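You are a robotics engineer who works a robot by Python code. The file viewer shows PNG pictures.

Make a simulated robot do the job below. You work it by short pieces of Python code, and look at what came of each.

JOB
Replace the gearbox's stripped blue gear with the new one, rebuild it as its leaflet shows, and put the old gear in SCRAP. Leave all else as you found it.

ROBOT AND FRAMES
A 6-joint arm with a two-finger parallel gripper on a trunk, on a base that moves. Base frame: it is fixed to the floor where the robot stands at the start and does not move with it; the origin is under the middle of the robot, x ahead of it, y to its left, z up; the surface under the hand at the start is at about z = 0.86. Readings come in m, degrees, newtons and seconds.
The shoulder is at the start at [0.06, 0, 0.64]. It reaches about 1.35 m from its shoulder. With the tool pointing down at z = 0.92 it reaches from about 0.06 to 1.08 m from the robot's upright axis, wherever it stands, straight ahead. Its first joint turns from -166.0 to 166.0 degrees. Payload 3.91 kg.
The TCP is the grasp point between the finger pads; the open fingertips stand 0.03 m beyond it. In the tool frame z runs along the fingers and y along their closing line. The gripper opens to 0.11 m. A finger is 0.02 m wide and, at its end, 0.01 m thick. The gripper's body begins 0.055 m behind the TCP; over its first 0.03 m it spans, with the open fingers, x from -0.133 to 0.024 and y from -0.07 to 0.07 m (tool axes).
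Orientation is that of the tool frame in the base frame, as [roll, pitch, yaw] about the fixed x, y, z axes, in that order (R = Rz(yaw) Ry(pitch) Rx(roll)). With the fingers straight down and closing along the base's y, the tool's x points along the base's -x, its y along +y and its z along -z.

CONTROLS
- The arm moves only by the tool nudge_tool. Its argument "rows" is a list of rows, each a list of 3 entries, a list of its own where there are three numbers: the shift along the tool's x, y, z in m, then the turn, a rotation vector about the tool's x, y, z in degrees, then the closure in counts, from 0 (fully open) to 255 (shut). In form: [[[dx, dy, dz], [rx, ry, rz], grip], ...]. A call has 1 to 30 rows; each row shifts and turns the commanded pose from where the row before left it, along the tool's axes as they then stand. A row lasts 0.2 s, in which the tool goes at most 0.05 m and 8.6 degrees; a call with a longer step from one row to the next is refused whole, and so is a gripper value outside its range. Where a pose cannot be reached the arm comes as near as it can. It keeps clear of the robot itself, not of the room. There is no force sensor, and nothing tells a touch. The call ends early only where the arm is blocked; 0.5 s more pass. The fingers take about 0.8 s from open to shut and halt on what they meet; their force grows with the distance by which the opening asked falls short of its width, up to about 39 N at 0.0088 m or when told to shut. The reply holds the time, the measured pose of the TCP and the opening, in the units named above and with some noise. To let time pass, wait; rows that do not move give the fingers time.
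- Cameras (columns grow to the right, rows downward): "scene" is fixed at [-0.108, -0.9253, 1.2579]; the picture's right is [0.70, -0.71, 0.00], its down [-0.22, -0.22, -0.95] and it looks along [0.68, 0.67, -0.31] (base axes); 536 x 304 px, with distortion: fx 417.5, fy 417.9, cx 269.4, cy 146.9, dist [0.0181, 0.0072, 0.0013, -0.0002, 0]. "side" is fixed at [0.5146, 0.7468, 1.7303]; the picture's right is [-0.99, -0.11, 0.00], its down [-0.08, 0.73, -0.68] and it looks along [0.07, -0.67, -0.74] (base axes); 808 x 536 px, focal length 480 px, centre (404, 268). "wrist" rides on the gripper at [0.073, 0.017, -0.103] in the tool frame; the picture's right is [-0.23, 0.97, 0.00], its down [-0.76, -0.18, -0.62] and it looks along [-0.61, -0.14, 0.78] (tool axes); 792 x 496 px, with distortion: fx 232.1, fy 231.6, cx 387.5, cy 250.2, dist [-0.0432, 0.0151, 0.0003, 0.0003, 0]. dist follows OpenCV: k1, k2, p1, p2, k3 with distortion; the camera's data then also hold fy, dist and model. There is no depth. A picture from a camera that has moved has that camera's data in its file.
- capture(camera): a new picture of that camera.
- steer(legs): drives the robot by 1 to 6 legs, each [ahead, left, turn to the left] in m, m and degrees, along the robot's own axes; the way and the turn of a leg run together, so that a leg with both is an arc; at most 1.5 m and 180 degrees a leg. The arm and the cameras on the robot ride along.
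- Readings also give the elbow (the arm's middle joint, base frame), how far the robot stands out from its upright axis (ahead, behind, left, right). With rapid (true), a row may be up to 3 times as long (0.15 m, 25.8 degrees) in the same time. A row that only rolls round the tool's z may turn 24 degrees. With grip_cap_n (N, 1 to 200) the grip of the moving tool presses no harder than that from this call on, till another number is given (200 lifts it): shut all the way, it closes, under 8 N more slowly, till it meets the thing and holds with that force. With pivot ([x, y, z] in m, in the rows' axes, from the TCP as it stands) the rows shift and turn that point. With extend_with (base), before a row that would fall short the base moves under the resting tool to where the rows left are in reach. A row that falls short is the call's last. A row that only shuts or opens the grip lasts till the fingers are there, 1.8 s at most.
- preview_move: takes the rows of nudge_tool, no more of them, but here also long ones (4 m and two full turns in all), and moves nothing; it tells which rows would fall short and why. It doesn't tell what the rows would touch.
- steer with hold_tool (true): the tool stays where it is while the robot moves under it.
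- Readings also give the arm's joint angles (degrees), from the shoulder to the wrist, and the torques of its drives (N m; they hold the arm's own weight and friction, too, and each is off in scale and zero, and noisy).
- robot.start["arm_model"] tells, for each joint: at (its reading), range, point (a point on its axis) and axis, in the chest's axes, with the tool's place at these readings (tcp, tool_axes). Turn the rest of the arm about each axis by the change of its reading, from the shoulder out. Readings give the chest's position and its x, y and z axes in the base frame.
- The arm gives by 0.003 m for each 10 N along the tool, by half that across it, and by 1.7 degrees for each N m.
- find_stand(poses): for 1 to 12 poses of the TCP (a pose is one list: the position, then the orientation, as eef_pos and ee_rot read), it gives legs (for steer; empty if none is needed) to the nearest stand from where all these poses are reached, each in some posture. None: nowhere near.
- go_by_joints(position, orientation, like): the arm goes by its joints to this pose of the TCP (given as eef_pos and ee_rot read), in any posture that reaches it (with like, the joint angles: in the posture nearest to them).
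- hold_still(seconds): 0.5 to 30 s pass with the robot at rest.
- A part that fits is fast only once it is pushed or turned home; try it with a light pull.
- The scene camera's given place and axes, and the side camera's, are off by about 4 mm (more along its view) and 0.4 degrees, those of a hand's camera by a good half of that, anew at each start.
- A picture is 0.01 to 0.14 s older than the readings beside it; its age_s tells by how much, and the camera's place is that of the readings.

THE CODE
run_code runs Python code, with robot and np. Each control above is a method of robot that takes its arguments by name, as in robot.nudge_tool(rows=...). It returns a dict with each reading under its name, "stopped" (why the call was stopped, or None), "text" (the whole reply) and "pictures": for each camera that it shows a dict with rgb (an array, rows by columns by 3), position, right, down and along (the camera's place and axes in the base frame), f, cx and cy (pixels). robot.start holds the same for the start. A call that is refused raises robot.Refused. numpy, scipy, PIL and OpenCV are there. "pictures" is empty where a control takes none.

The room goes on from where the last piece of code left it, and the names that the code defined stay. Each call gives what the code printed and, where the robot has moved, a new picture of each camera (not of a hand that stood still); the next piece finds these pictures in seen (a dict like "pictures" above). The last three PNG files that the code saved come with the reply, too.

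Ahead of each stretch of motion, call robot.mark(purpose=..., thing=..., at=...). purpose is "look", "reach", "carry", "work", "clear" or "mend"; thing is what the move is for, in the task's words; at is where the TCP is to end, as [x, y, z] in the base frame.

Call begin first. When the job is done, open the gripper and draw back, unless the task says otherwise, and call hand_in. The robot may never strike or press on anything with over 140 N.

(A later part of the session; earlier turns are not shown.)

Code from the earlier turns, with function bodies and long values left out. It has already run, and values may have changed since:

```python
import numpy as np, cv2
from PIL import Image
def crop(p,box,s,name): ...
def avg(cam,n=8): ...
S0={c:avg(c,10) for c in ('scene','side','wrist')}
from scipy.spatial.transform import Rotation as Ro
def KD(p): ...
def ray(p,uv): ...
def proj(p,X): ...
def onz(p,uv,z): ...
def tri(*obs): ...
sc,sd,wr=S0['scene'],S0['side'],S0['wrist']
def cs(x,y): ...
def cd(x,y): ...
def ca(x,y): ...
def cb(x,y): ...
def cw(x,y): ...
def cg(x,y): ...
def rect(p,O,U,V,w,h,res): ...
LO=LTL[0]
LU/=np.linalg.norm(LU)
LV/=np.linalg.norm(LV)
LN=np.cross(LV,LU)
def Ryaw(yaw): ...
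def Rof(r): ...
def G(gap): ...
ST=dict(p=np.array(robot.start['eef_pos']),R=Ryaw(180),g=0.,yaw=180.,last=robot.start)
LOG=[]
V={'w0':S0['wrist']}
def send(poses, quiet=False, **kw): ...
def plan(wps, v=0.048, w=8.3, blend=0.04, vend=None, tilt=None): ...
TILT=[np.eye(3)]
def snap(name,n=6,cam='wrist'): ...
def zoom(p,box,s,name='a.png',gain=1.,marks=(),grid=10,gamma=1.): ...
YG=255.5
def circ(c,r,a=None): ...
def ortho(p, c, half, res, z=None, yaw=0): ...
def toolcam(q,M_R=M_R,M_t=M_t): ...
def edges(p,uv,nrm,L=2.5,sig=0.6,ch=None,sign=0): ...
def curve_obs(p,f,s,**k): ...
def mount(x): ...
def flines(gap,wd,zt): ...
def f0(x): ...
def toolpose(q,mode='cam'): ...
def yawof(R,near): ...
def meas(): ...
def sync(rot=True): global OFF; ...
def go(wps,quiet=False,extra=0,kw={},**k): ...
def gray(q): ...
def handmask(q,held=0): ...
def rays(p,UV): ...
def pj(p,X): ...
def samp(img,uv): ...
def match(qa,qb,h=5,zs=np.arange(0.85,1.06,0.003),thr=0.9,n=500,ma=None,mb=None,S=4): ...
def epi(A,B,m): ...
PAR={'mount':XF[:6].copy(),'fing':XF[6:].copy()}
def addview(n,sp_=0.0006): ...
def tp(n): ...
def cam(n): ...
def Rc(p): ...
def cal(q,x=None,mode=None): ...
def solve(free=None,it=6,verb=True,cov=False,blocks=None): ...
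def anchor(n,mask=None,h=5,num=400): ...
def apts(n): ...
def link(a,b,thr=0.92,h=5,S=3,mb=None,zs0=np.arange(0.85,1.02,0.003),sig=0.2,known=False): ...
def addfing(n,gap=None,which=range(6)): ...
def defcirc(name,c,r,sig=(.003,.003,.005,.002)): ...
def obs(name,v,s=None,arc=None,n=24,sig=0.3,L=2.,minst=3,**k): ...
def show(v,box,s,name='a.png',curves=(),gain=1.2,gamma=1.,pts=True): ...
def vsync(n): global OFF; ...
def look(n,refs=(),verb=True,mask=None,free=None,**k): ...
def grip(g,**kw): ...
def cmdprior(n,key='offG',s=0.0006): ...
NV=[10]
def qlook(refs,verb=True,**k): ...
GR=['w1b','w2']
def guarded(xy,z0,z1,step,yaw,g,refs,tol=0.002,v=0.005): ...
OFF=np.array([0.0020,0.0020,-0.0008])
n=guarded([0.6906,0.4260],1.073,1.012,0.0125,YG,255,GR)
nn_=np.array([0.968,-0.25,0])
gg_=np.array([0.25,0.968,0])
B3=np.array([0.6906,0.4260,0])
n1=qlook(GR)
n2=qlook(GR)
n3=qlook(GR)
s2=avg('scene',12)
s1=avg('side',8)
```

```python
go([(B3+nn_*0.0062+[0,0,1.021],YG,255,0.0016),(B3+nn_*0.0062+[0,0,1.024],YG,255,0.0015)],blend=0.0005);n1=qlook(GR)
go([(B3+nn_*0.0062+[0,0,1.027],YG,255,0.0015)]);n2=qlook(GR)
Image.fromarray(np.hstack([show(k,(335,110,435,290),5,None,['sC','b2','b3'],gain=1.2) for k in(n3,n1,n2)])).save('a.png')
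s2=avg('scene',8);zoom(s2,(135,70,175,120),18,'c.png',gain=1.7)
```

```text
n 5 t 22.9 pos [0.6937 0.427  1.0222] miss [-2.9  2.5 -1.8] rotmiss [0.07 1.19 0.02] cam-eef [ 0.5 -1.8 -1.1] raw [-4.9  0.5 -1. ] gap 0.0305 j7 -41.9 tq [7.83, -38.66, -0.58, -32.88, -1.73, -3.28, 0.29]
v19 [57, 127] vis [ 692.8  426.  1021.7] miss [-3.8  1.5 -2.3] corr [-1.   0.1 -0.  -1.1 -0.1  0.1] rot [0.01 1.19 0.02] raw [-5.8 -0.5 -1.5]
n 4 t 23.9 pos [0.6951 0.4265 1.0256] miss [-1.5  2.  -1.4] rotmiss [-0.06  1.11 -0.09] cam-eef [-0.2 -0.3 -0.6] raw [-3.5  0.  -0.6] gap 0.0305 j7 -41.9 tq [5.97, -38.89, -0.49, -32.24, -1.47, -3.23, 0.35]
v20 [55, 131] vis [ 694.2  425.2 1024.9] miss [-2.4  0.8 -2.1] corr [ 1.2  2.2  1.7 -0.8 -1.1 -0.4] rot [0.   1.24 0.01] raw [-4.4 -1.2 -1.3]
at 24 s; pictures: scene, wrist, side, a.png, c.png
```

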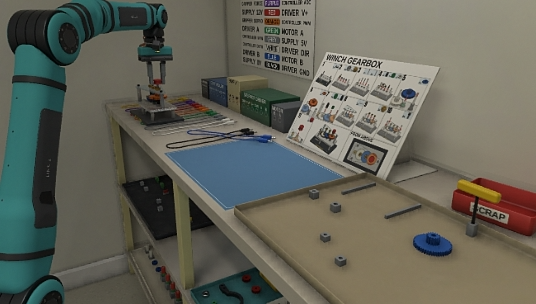

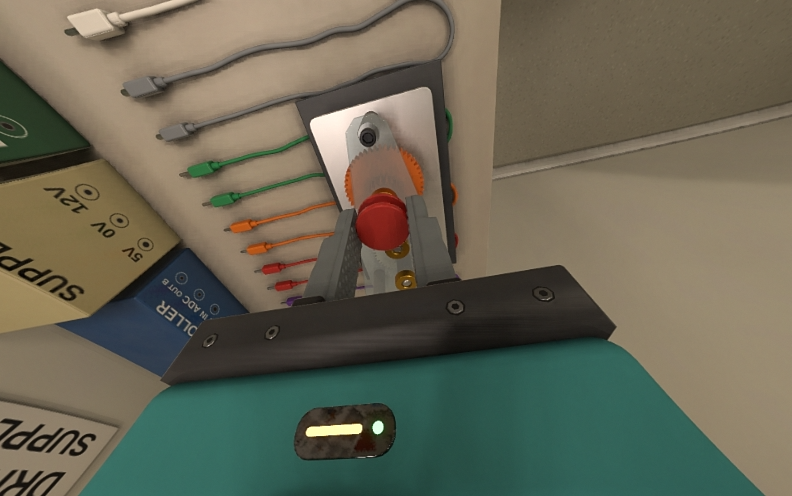

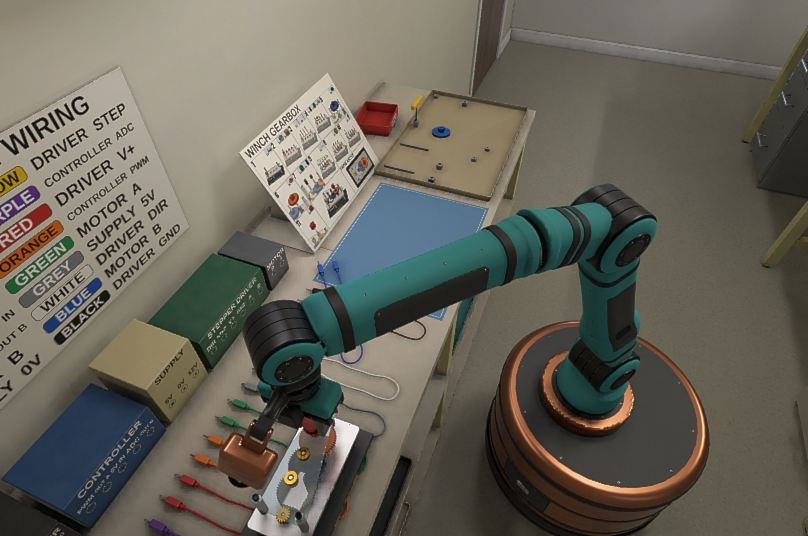

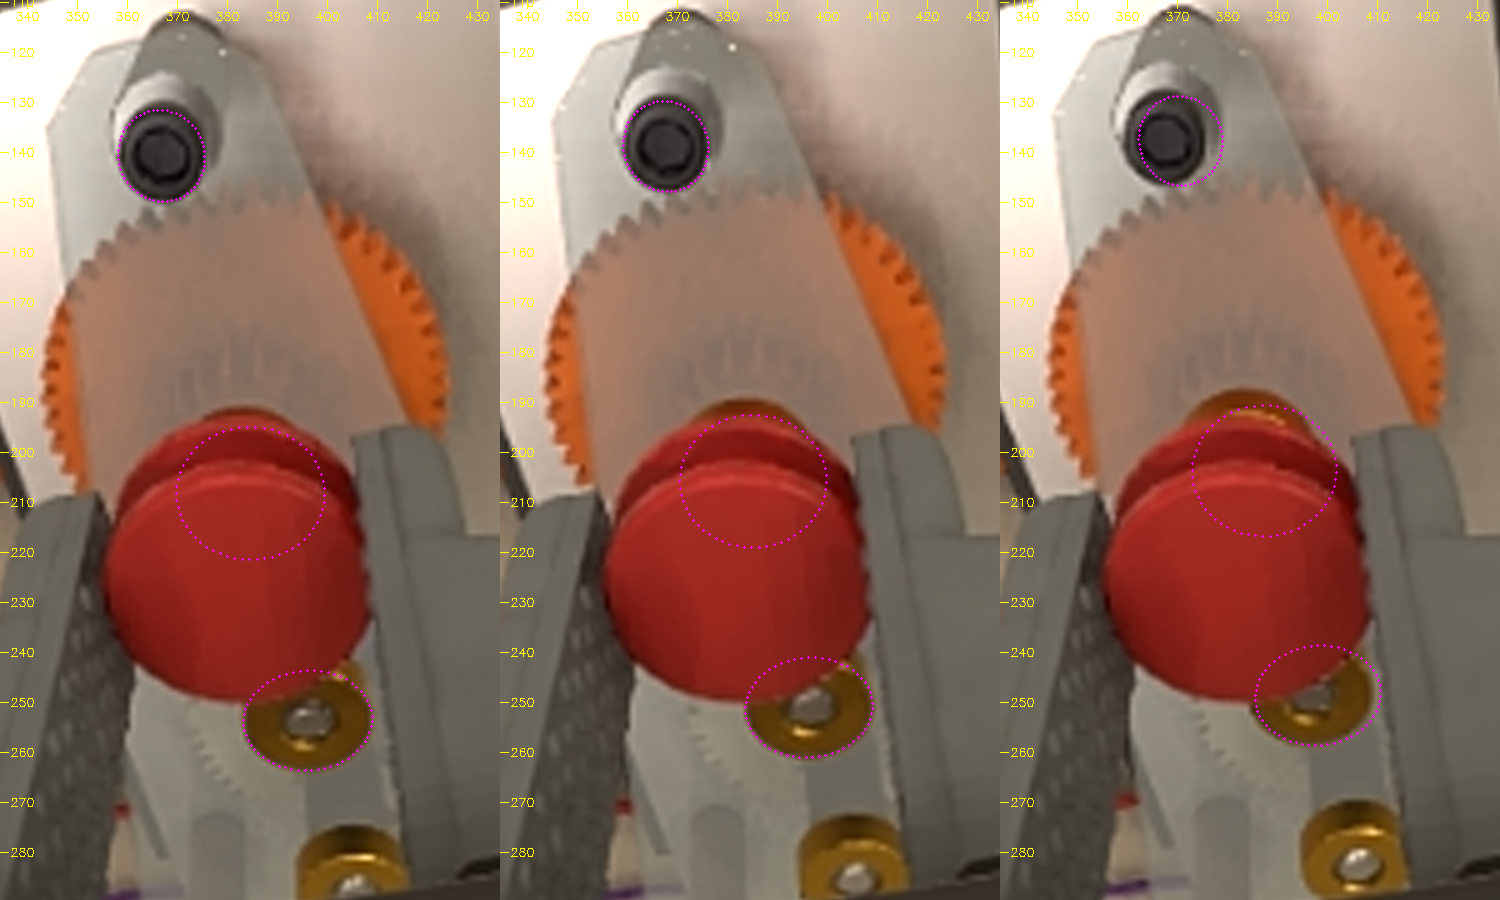

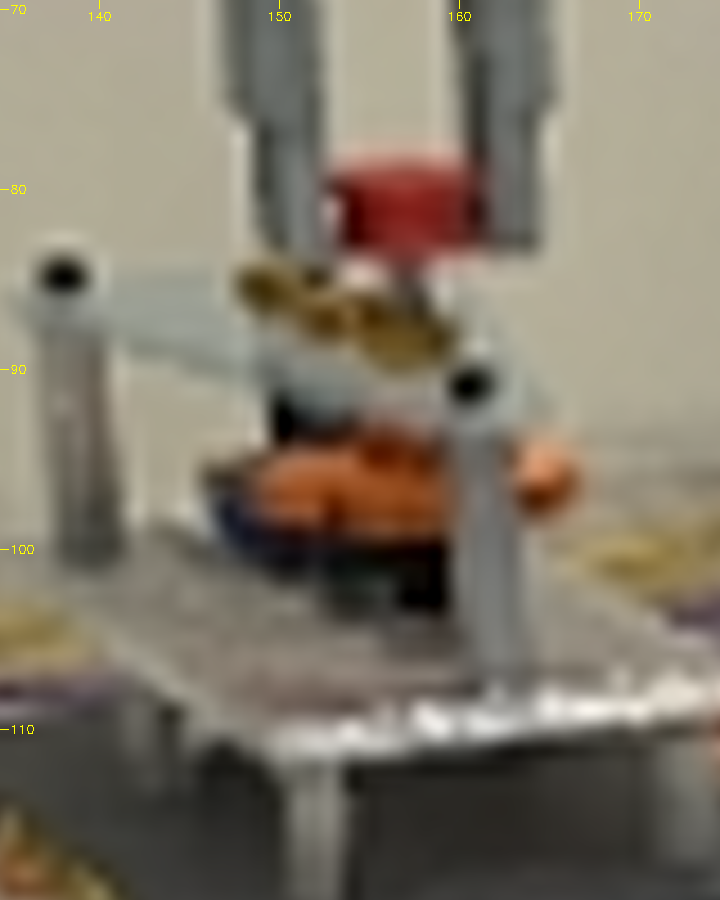

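```python
go([(B3+nn_*0.0018+[0,0,1.027],YG,255,0.0025),(B3+nn_*0.0018+[0,0,1.042],YG,255,0.005)],blend=0.0005);n1=qlook(GR)
show(n1,(335,110,435,290),6,'a.png',['sC','b2','b3'],gain=1.2)
s2=avg('scene',8);zoom(s2,(135,65,175,120),18,'c.png',gain=1.7)
```

```text
n 6 t 25.5 pos [0.6942 0.4256 1.0426] miss [1.9 0.  0.6] rotmiss [-0.16  0.2  -0.19] cam-eef [-0.7  0.7 -2.2] raw [-0.1 -2.   1.4] gap 0.0305 j7 -41.5 tq [1.3, -37.7, -0.74, -28.95, -0.07, -0.69, 0.31]
v21 [70, 141] vis [ 692.9  425.9 1041.3] miss [ 0.5  0.3 -0.7] corr [-0.4  0.7  2.7 -1.  -0.1 -0.2] rot [-0.18  0.24 -0.04] raw [-1.5 -1.7  0.1]
at 25 s; pictures: scene, wrist, side, a.png, c.png
```

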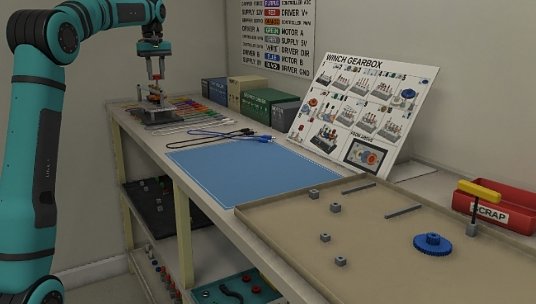

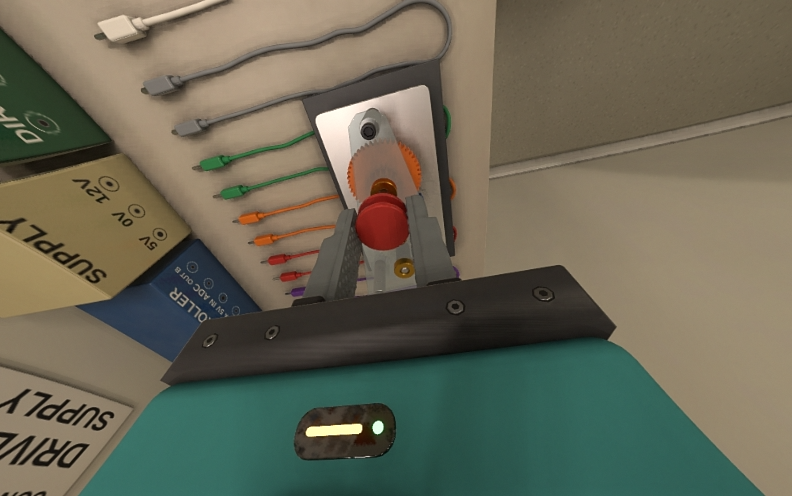

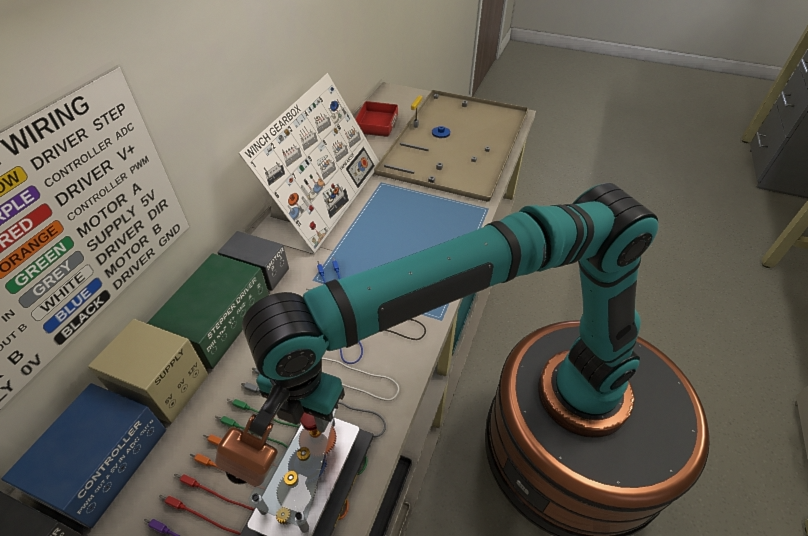

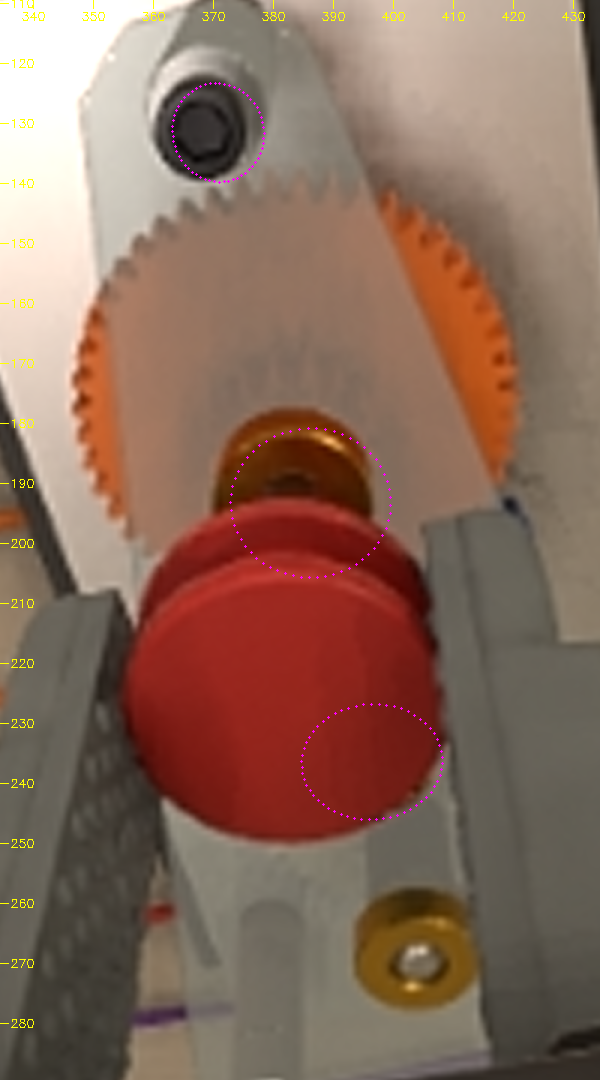

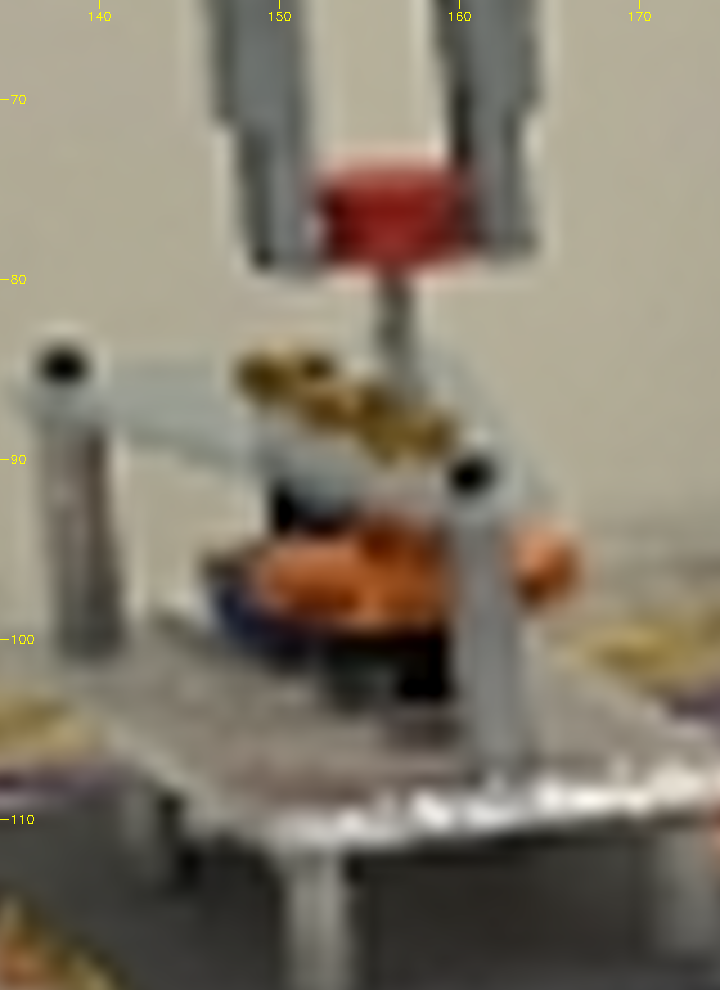

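```python
robot.mark(purpose='mend',thing='output shaft with drum, back home',at=[0.6922,0.4256,1.012])
n=guarded((B3+nn_*0.0015)[:2],1.042,1.0115,0.0155,YG,255,GR)
print(ST['last']['joint torques'])
s2=avg('scene',8);Image.fromarray(np.hstack([zoom(s,(135,75,175,120),18,None,gain=1.7) for s in(S0['scene'],s2)])).save('a.png')
# predicted views of the leaflet from candidate poses
def fakecam(p,R):
    mr,mt=mount(PAR['mount']);t=dict(V['w1b']);t['position']=np.array(p)+R@mt;t['M']=R@mr;return t
LC=LO+0.21*LU+0.15*LV;print(LC)
def tilted(yaw,tilt):
    ax=np.array([-0.25,-0.968,0]);return Ro.from_rotvec(ax*np.radians(tilt)).as_matrix()@Ryaw(yaw)
ims=[]
for p,yaw,tilt in(([0.70,-0.20,1.06],255.5,40),([0.72,-0.15,1.06],255.5,50),([0.72,-0.24,1.10],165.5,40),([0.72,-0.2,1.02],255.5,0)):
    R=tilted(yaw,tilt);t=fakecam(p,R);im=V['w1b']['rgb'].copy()//2
    for u in np.linspace(0,.42,6):
        cv2.polylines(im,[pj(t,LO+u*LU+np.linspace(0,.3,20)[:,None]*LV).astype(np.int32)],False,(255,255,0))
    for v in (0,.03,.118,.206,.294):
        cv2.polylines(im,[pj(t,LO+v*LV+np.linspace(0,.42,20)[:,None]*LU).astype(np.int32)],False,(255,255,0))
    ims.append(im);print(R[:,2],(t['position']-LO)@LN,(np.array(p)+R[:,2]*.03-LO)@LN)
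Image.fromarray(np.vstack([np.hstack(ims[:2]),np.hstack(ims[2:])])).save('b.png')
```

```text
v22 [59, 136] vis [ 692.   426.2 1026. ] miss [-0.   0.6 -0.5] corr [-0.6 -1.4  1.2  0.3  0.2  1. ] rot [-0.19  0.16 -0.04] raw [-2.  -1.4  0.3]
v23 [54, 117] vis [ 691.7  426.1 1012.1] miss [-0.4  0.5  0.6] corr [-2.1  0.8  1.2 -0.5  0.  -1. ] rot [-0.17  0.13 -0.07] raw [-2.4 -1.5  1.4]
[1.79, -36.21, 0.58, -26.25, 0.08, 0.13, 0.25]
[ 0.8503 -0.2928  0.9961]
[ 0.6222 -0.1607 -0.7662] 0.2773592681153104 0.1504916294563494
[ 0.7416 -0.1915 -0.6429] 0.27275483516527815 0.14300188214788584
[ 0.6222 -0.1607 -0.7662] 0.28941284333401956 0.144282932082529
code26:16: RuntimeWarning: invalid value encountered in cast
  cv2.polylines(im,[pj(t,LO+u*LU+np.linspace(0,.3,20)[:,None]*LV).astype(np.int32)],False,(255,255,0))
code26:18: RuntimeWarning: invalid value encountered in cast
  cv2.polylines(im,[pj(t,LO+v*LV+np.linspace(0,.42,20)[:,None]*LU).astype(np.int32)],False,(255,255,0))
[-0.  0. -1.] 0.20698619872103566 0.12757769509251507
at 28 s; pictures: scene, wrist, side, a.png, b.png
```

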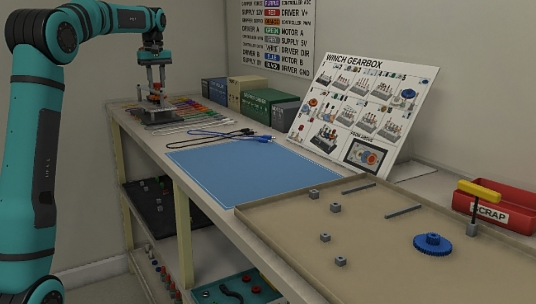

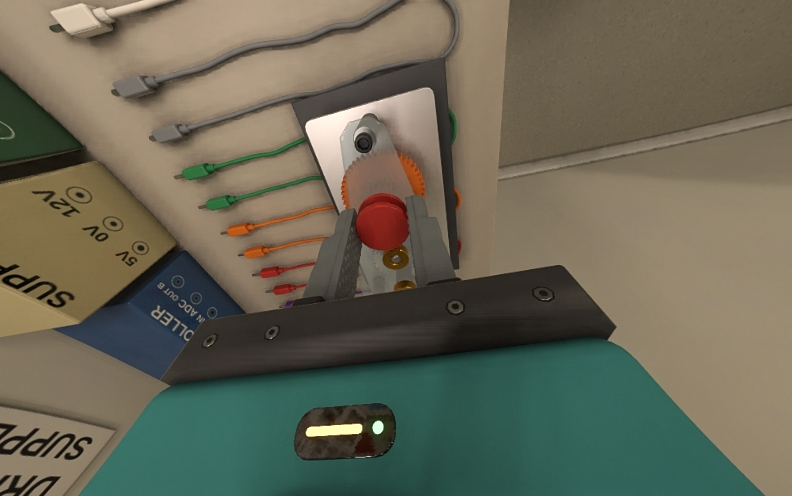

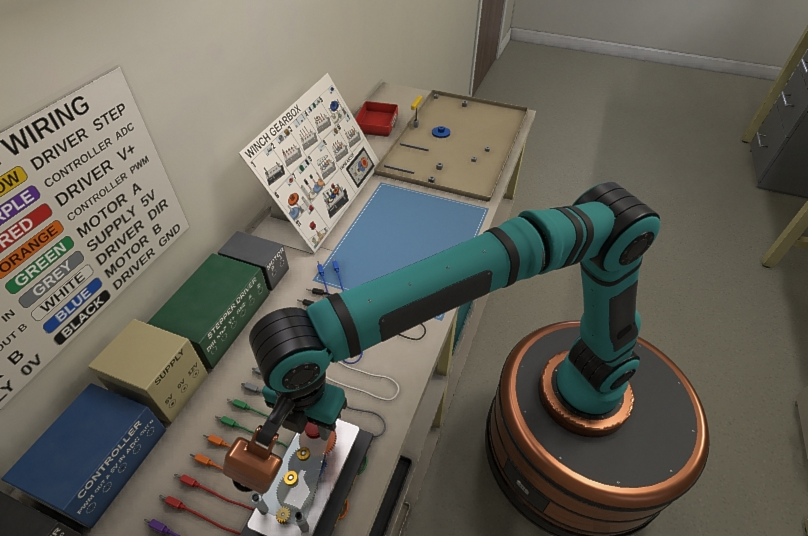

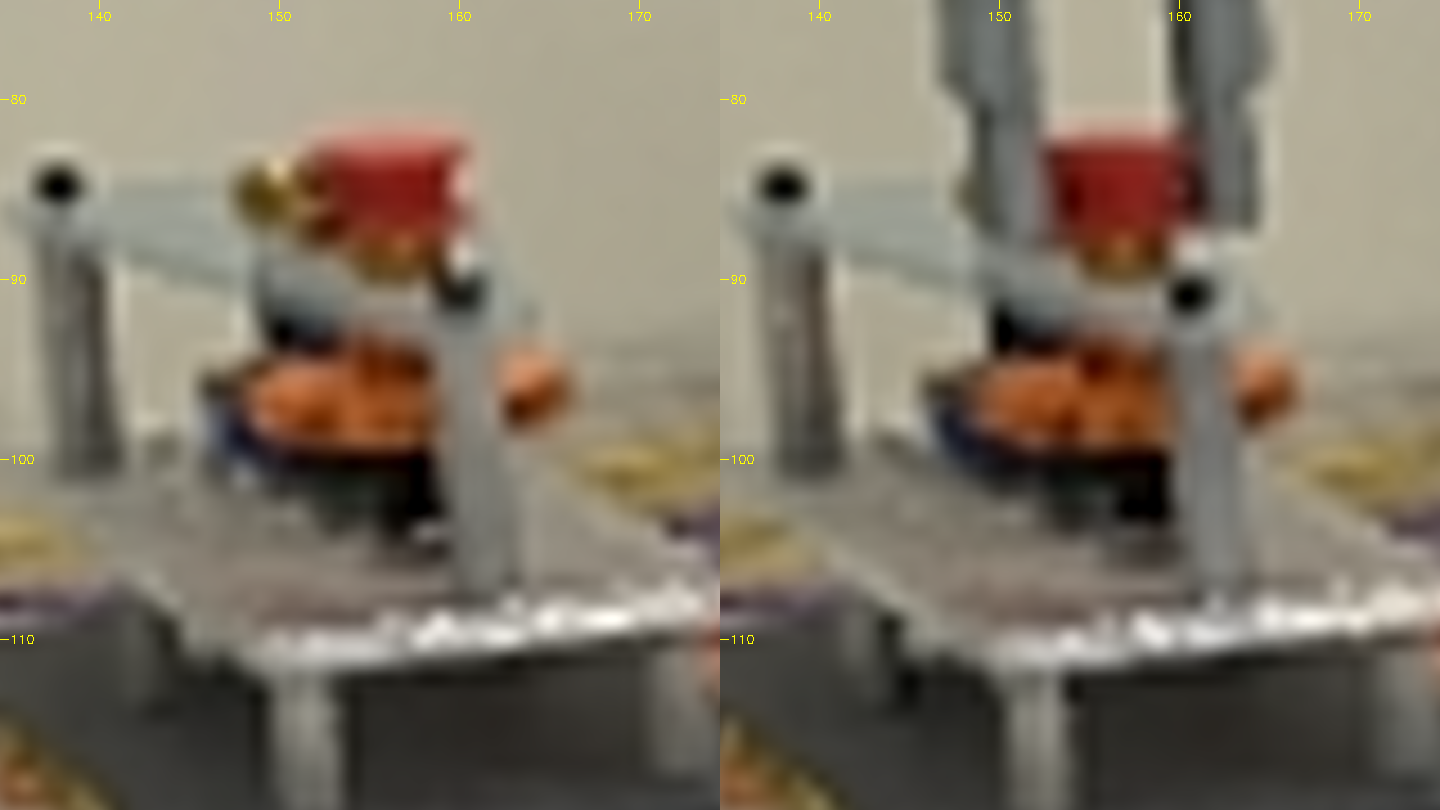

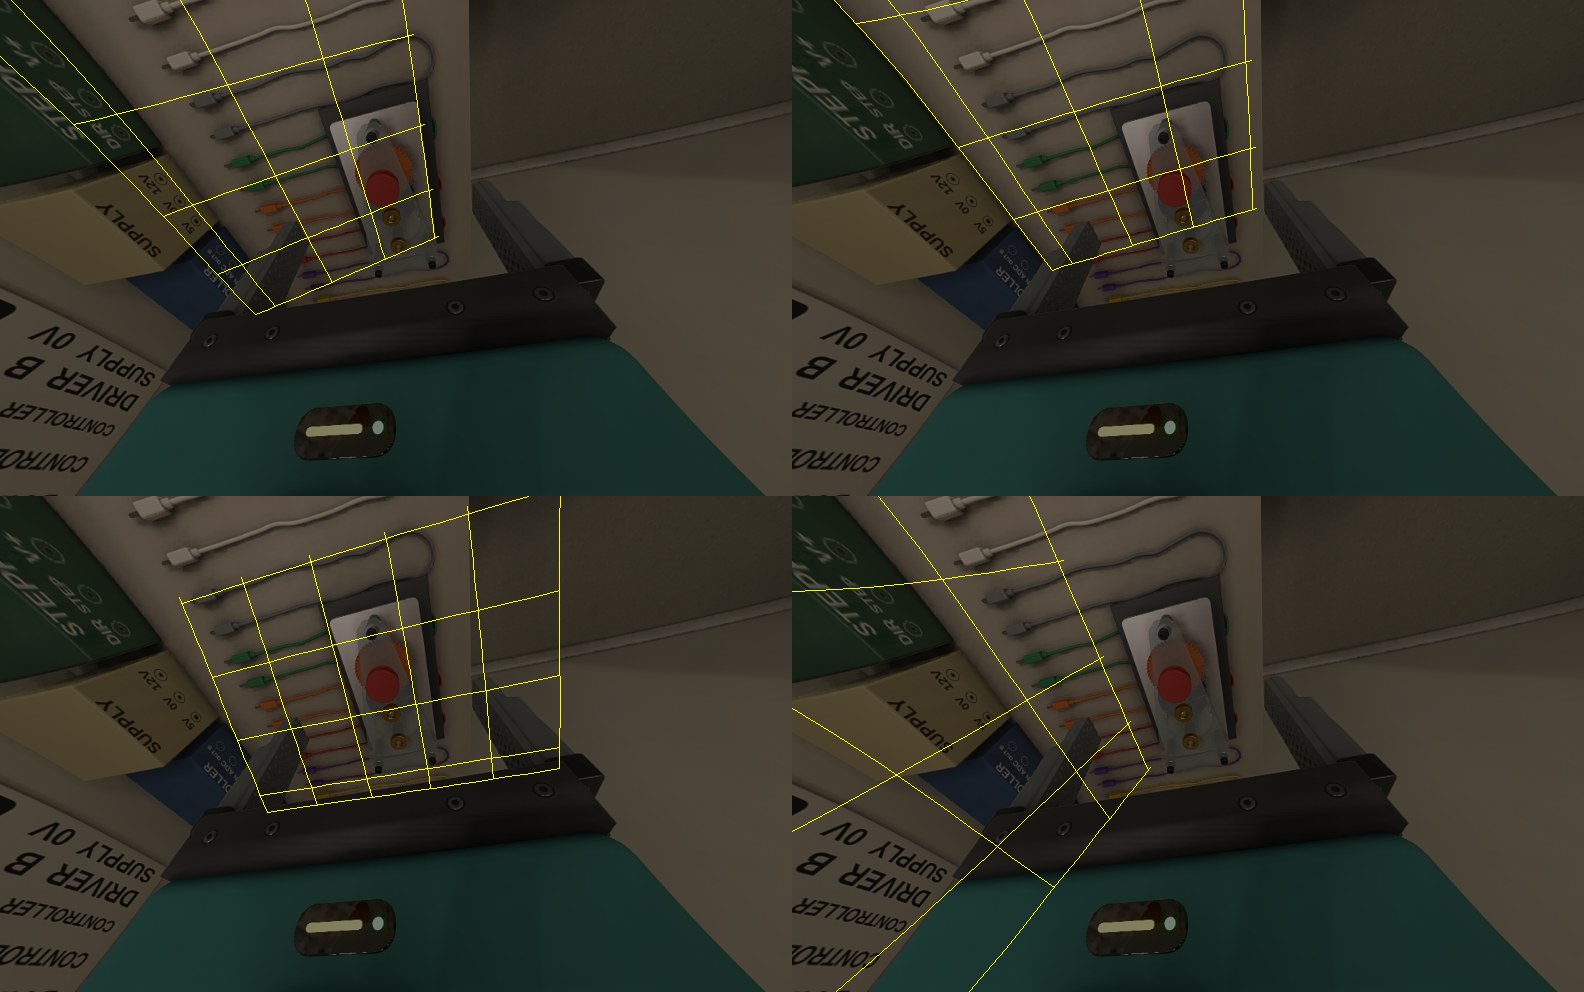

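```python
hm=handmask(V['w1b']);hm=cv2.erode(hm,np.ones((5,5)))
cells=np.array([[.045,.25],[.045,.27],[.125,.16],[.045,.16],[.37,.075],[.21,.075],[.29,.16],[.37,.16],[.16,.25],[.33,.25],[.2,.296],[.06,.296],[.29,.04],[.06,.215]])
CP=LO+cells[:,:1]*LU+cells[:,1:]*LV
HP=np.array([[x,y,z] for x,z in((-.01,.03),(.01,.03),(-.133,-.055),(.024,-.055),(-.18,-.09),(.11,-.08),(-.18,-.16)) for y in(-.07,.07)])
def score(v):
    p=v[:3];R=tilted(v[3],v[4]);t=fakecam(p,R);H=p+HP@R.T
    if ((H-LO)@LN).min()<0.05 or H[:,2].min()<0.93: return -1
    Y=(CP-t['position'])@t['M']
    if (Y[:,2]<0.4*np.linalg.norm(Y,axis=1)).any(): return -1
    u=pj(t,CP)
    if u.min()<6 or u[:,0].max()>785 or u[:,1].max()>490 or not hm[u[:,1].astype(int),u[:,0].astype(int)].all(): return -1
    J=np.stack([pj(t,CP+.001*LU)-u,pj(t,CP+.001*LV)-u],-1);s=np.linalg.svd(J,compute_uv=False)[:,1]
    return s.min()*.5+.3*s.mean()+.2*s[0]-0.002*v[4]
rng=np.random.default_rng(0);best=(-1,None)
for i in range(6000):
    v=rng.uniform([.6,-.45,.98,140,0],[.85,-.1,1.2,270,60]) if i<3000 or best[1] is None else best[1]+rng.normal(size=5)*[.01,.01,.01,3,3]
    s=score(v)
    if s>best[0]:best=(s,v)
print(best)
v=best[1];t=fakecam(v[:3],tilted(v[3],v[4]));im=V['w1b']['rgb'].copy()//2
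for u in np.linspace(0,.42,6): cv2.polylines(im,[pj(t,LO+u*LU+np.linspace(0,.3,20)[:,None]*LV).astype(np.int32)],False,(255,255,0))
for w in (0,.03,.118,.206,.294): cv2.polylines(im,[pj(t,LO+w*LV+np.linspace(0,.42,20)[:,None]*LU).astype(np.int32)],False,(255,255,0))
Image.fromarray(im).save('a.png');LEAFV=v.copy()
```

```text
(np.float64(1.0279492336348666), array([  0.8278,  -0.1269,   1.0744, 184.1521,  26.4413]))
at 28 s; pictures: a.png
```

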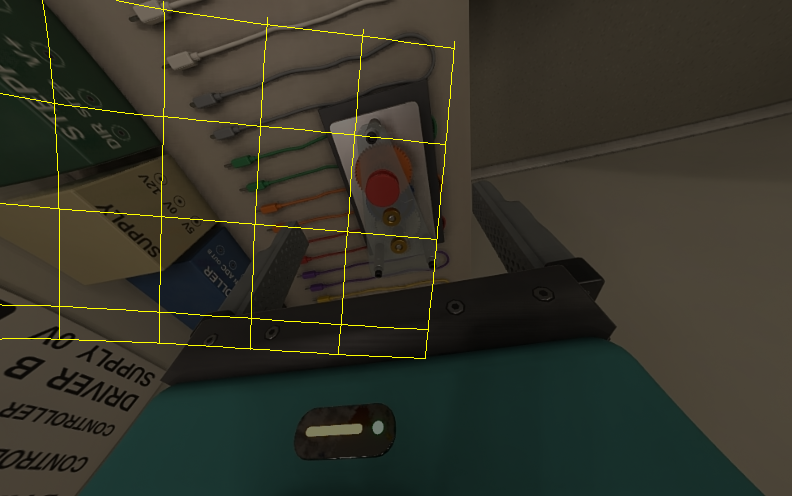

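```python
for uv in((383,82),(270,207),(250,225),(535,111)): X=onz(sd,uv,0.86);print(X,X@nn_,X@gg_)
for uv in((435,167),(536,195),(107,102)): X=onz(sc,uv,0.86);print(X,X@nn_,X@gg_)
H=LEAFV[:3]+HP@tilted(LEAFV[3],LEAFV[4]).T;print((H@nn_).max(),H[(H@nn_).argmax()])
```

```text
[ 0.7881 -1.0063  0.86  ] 1.0144488591771084 -0.7770629431963556
[ 0.9995 -0.2401  0.86  ] 1.0274944146049996 0.01748418857940365
[ 1.0307 -0.1617  0.86  ] 1.038179097895762 0.1012029420118576
[ 0.2247 -0.8502  0.86  ] 0.4300890726591766 -0.7668375433362884
[ 0.9356 -0.5112  0.86  ] 1.033458183674174 -0.26090809852905833
[ 0.9245 -0.7457  0.86  ] 1.081315349893321 -0.49073213195141174
[0.6939 0.8854 0.86  ] 0.45030568738740734 1.0305027494574224
0.9657006456221905 [ 0.9541 -0.1686  1.2408]
at 28 s; pictures: none, as the robot has not moved
```

```python
ST['tilt']=0.
def plan(wps,v=0.048,w=8.3,blend=0.04):
    # wp: (pos,yaw,grip[,vmax[,tilt]])
    pts=[np.r_[ST['p']-OFF,ST['yaw'],ST['g'],ST['tilt'],v]]
    for wp in wps:
        a=pts[-1].copy()
        if wp[0] is not None: a[:3]=wp[0]
        if len(wp)>1 and wp[1] is not None: a[3]=wp[1]
        if len(wp)>2 and wp[2] is not None: a[4]=wp[2]
        a[6]=wp[3] if len(wp)>3 and wp[3] else v
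        if len(wp)>4: a[5]=wp[4]
        pts.append(a)
    dense=[pts[0].copy()]
    def line(a,b,vv):
        for s in np.linspace(0,1,60)[1:]:
            c=a+(b-a)*s;c[6]=vv;dense.append(c)
    cur=pts[0]
    for i in range(1,len(pts)):
        if i<len(pts)-1:
            l0=np.linalg.norm(pts[i][:3]-pts[i-1][:3]);l1=np.linalg.norm(pts[i+1][:3]-pts[i][:3])
            b=min(blend,.45*l0,.45*l1)
            if b>1e-5:
                a=pts[i]+(pts[i-1]-pts[i])*b/l0;c=pts[i]+(pts[i+1]-pts[i])*b/l1
                line(cur,a,pts[i][6])
                for s in np.linspace(0,1,30)[1:]:
                    d=(1-s)**2*a+2*s*(1-s)*pts[i]+s*s*c;d[6]=pts[i][6]*(1-s)+pts[i+1][6]*s;dense.append(d)
                cur=c;continue
        line(cur,pts[i],pts[i][6]);cur=pts[i]
    D=np.array(dense);dd=np.diff(D,axis=0)
    c=np.maximum(np.maximum(np.linalg.norm(dd[:,:3],axis=1)/D[1:,6],np.hypot(dd[:,3],dd[:,5])/w),np.abs(dd[:,4])/60)+1e-9
    C=np.r_[0,np.cumsum(c)];T=C[-1]
    n=max(1,int(np.ceil(T+(1.0 if T>1 else 0))));wts=np.ones(n)
    if n>=3: wts[0]=wts[-1]=.5
    s=np.cumsum(wts)/wts.sum()*T
    return [np.array([np.interp(x,C,D[:,k]) for k in range(6)]) for x in s]
def go(wps,quiet=False,extra=0,kw={},**k):
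    o=plan(wps,**k);o+=[o[-1]]*extra
    nch=int(np.ceil(len(o)/30)); m=int(np.ceil(len(o)/nch))
    for i in range(0,len(o),m):
        ch=o[i:i+m]
        r=send([(d[:3]+OFF,TILT[0]@tilted(d[3],d[5]),d[4]) for d in ch],quiet=True,**kw); ST['yaw']=ch[-1][3];ST['tilt']=ch[-1][5]
        if r['stopped']: break
    ST['want']=ch[-1][:3]
    e,R,pc=meas();LOG[-1].update(Rm=R,pc=pc);em=(e+pc)/2
    if not quiet: print('n',len(o),'t',r['t'],'pos',np.round(em*1e3,1),'miss',np.round((em-ST['want'])*1e3,1),'rot',np.round(Ro.from_matrix(R@tilted(ST['yaw'],ST['tilt']).T).as_rotvec(degrees=True),2),'gap',r['finger_gap'],'j7',r['joint angles'][6],'tq',r['joint torques'])
    return r
robot.mark(purpose='clear',thing='red drum',at=[0.692,0.426,1.09])
grip(G(0.05))
robot.mark(purpose='look',thing='leaflet',at=[float(x) for x in LEAFV[:3]])
P0=ST['p']-OFF
go([([P0[0],P0[1],1.10],YG,G(0.06),0.03,0),([0.78,0.05,1.11],200,0,None,15),(LEAFV[:3],LEAFV[3],0,None,LEAFV[4])],blend=0.05)
lf=snap('leaf',12);addview('leaf');c=cam('leaf')
im=rect(c,LO-.01*LU-.01*LV,LU,LV,.44,.32,.00027);Image.fromarray(im).save('a.png')
```

```text
grip 139.0 gap 0.0498 t 28.5 [0.6912, 0.4266, 1.0101] [1.41, -38.65, 0.36, -29.28, 0.0, -0.18, 0.28]
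n 16 t 32.9 pos [ 829.1 -127.3 1072. ] miss [ 1.3 -0.4 -2.3] rot [-0.26  0.11 -0.2 ] gap 0.1095 j7 -12.1 tq [1.59, -31.73, 0.36, -28.84, -0.15, -1.24, 0.35]
at 33 s; pictures: scene, wrist, side, a.png
```

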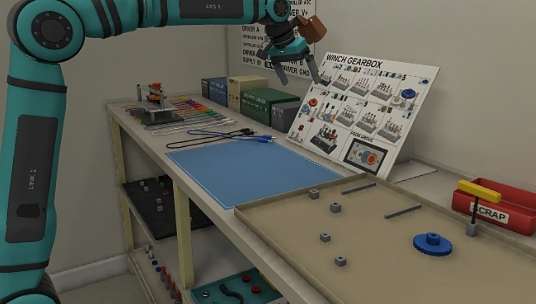

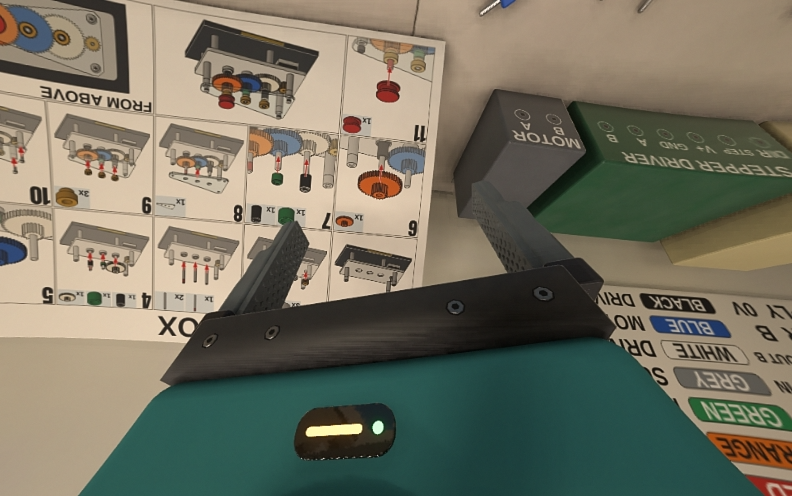

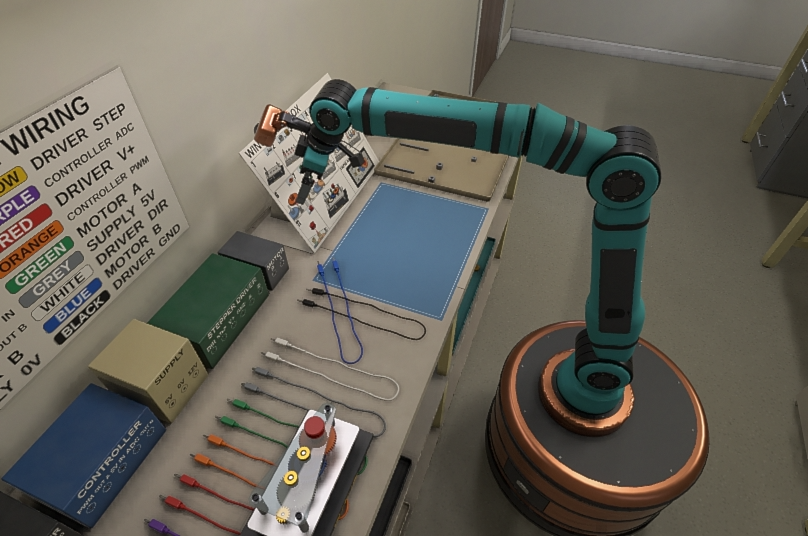

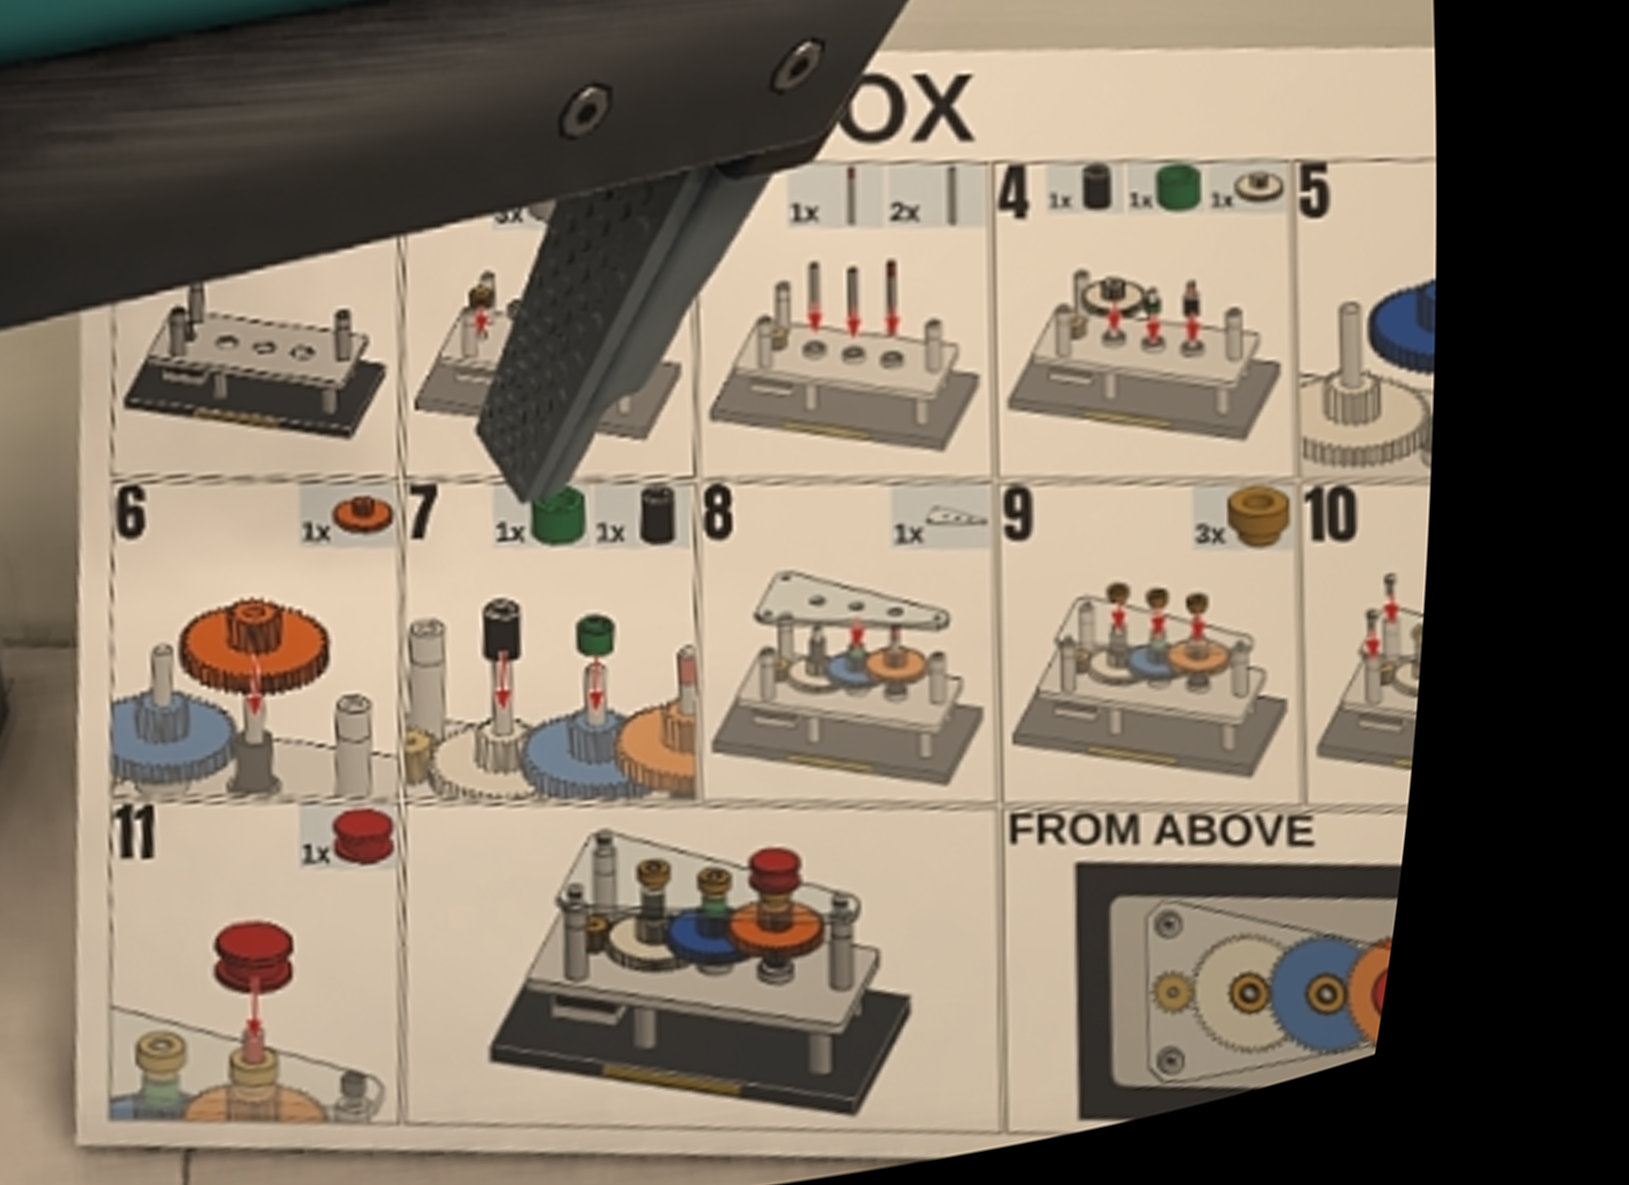

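```python
Image.fromarray(rect(c,LO+.015*LU+.115*LV,LU,LV,.17,.1,.00011)).save('a.png')
Image.fromarray(rect(c,LO+.015*LU+.205*LV,LU,LV,.24,.1,.00015)).save('b.png')
Image.fromarray(rect(c,LO+.18*LU+.03*LV,LU,LV,.2,.18,.00014)).save('c.png')
```

```text
at 33 s; pictures: a.png, b.png, c.png
```

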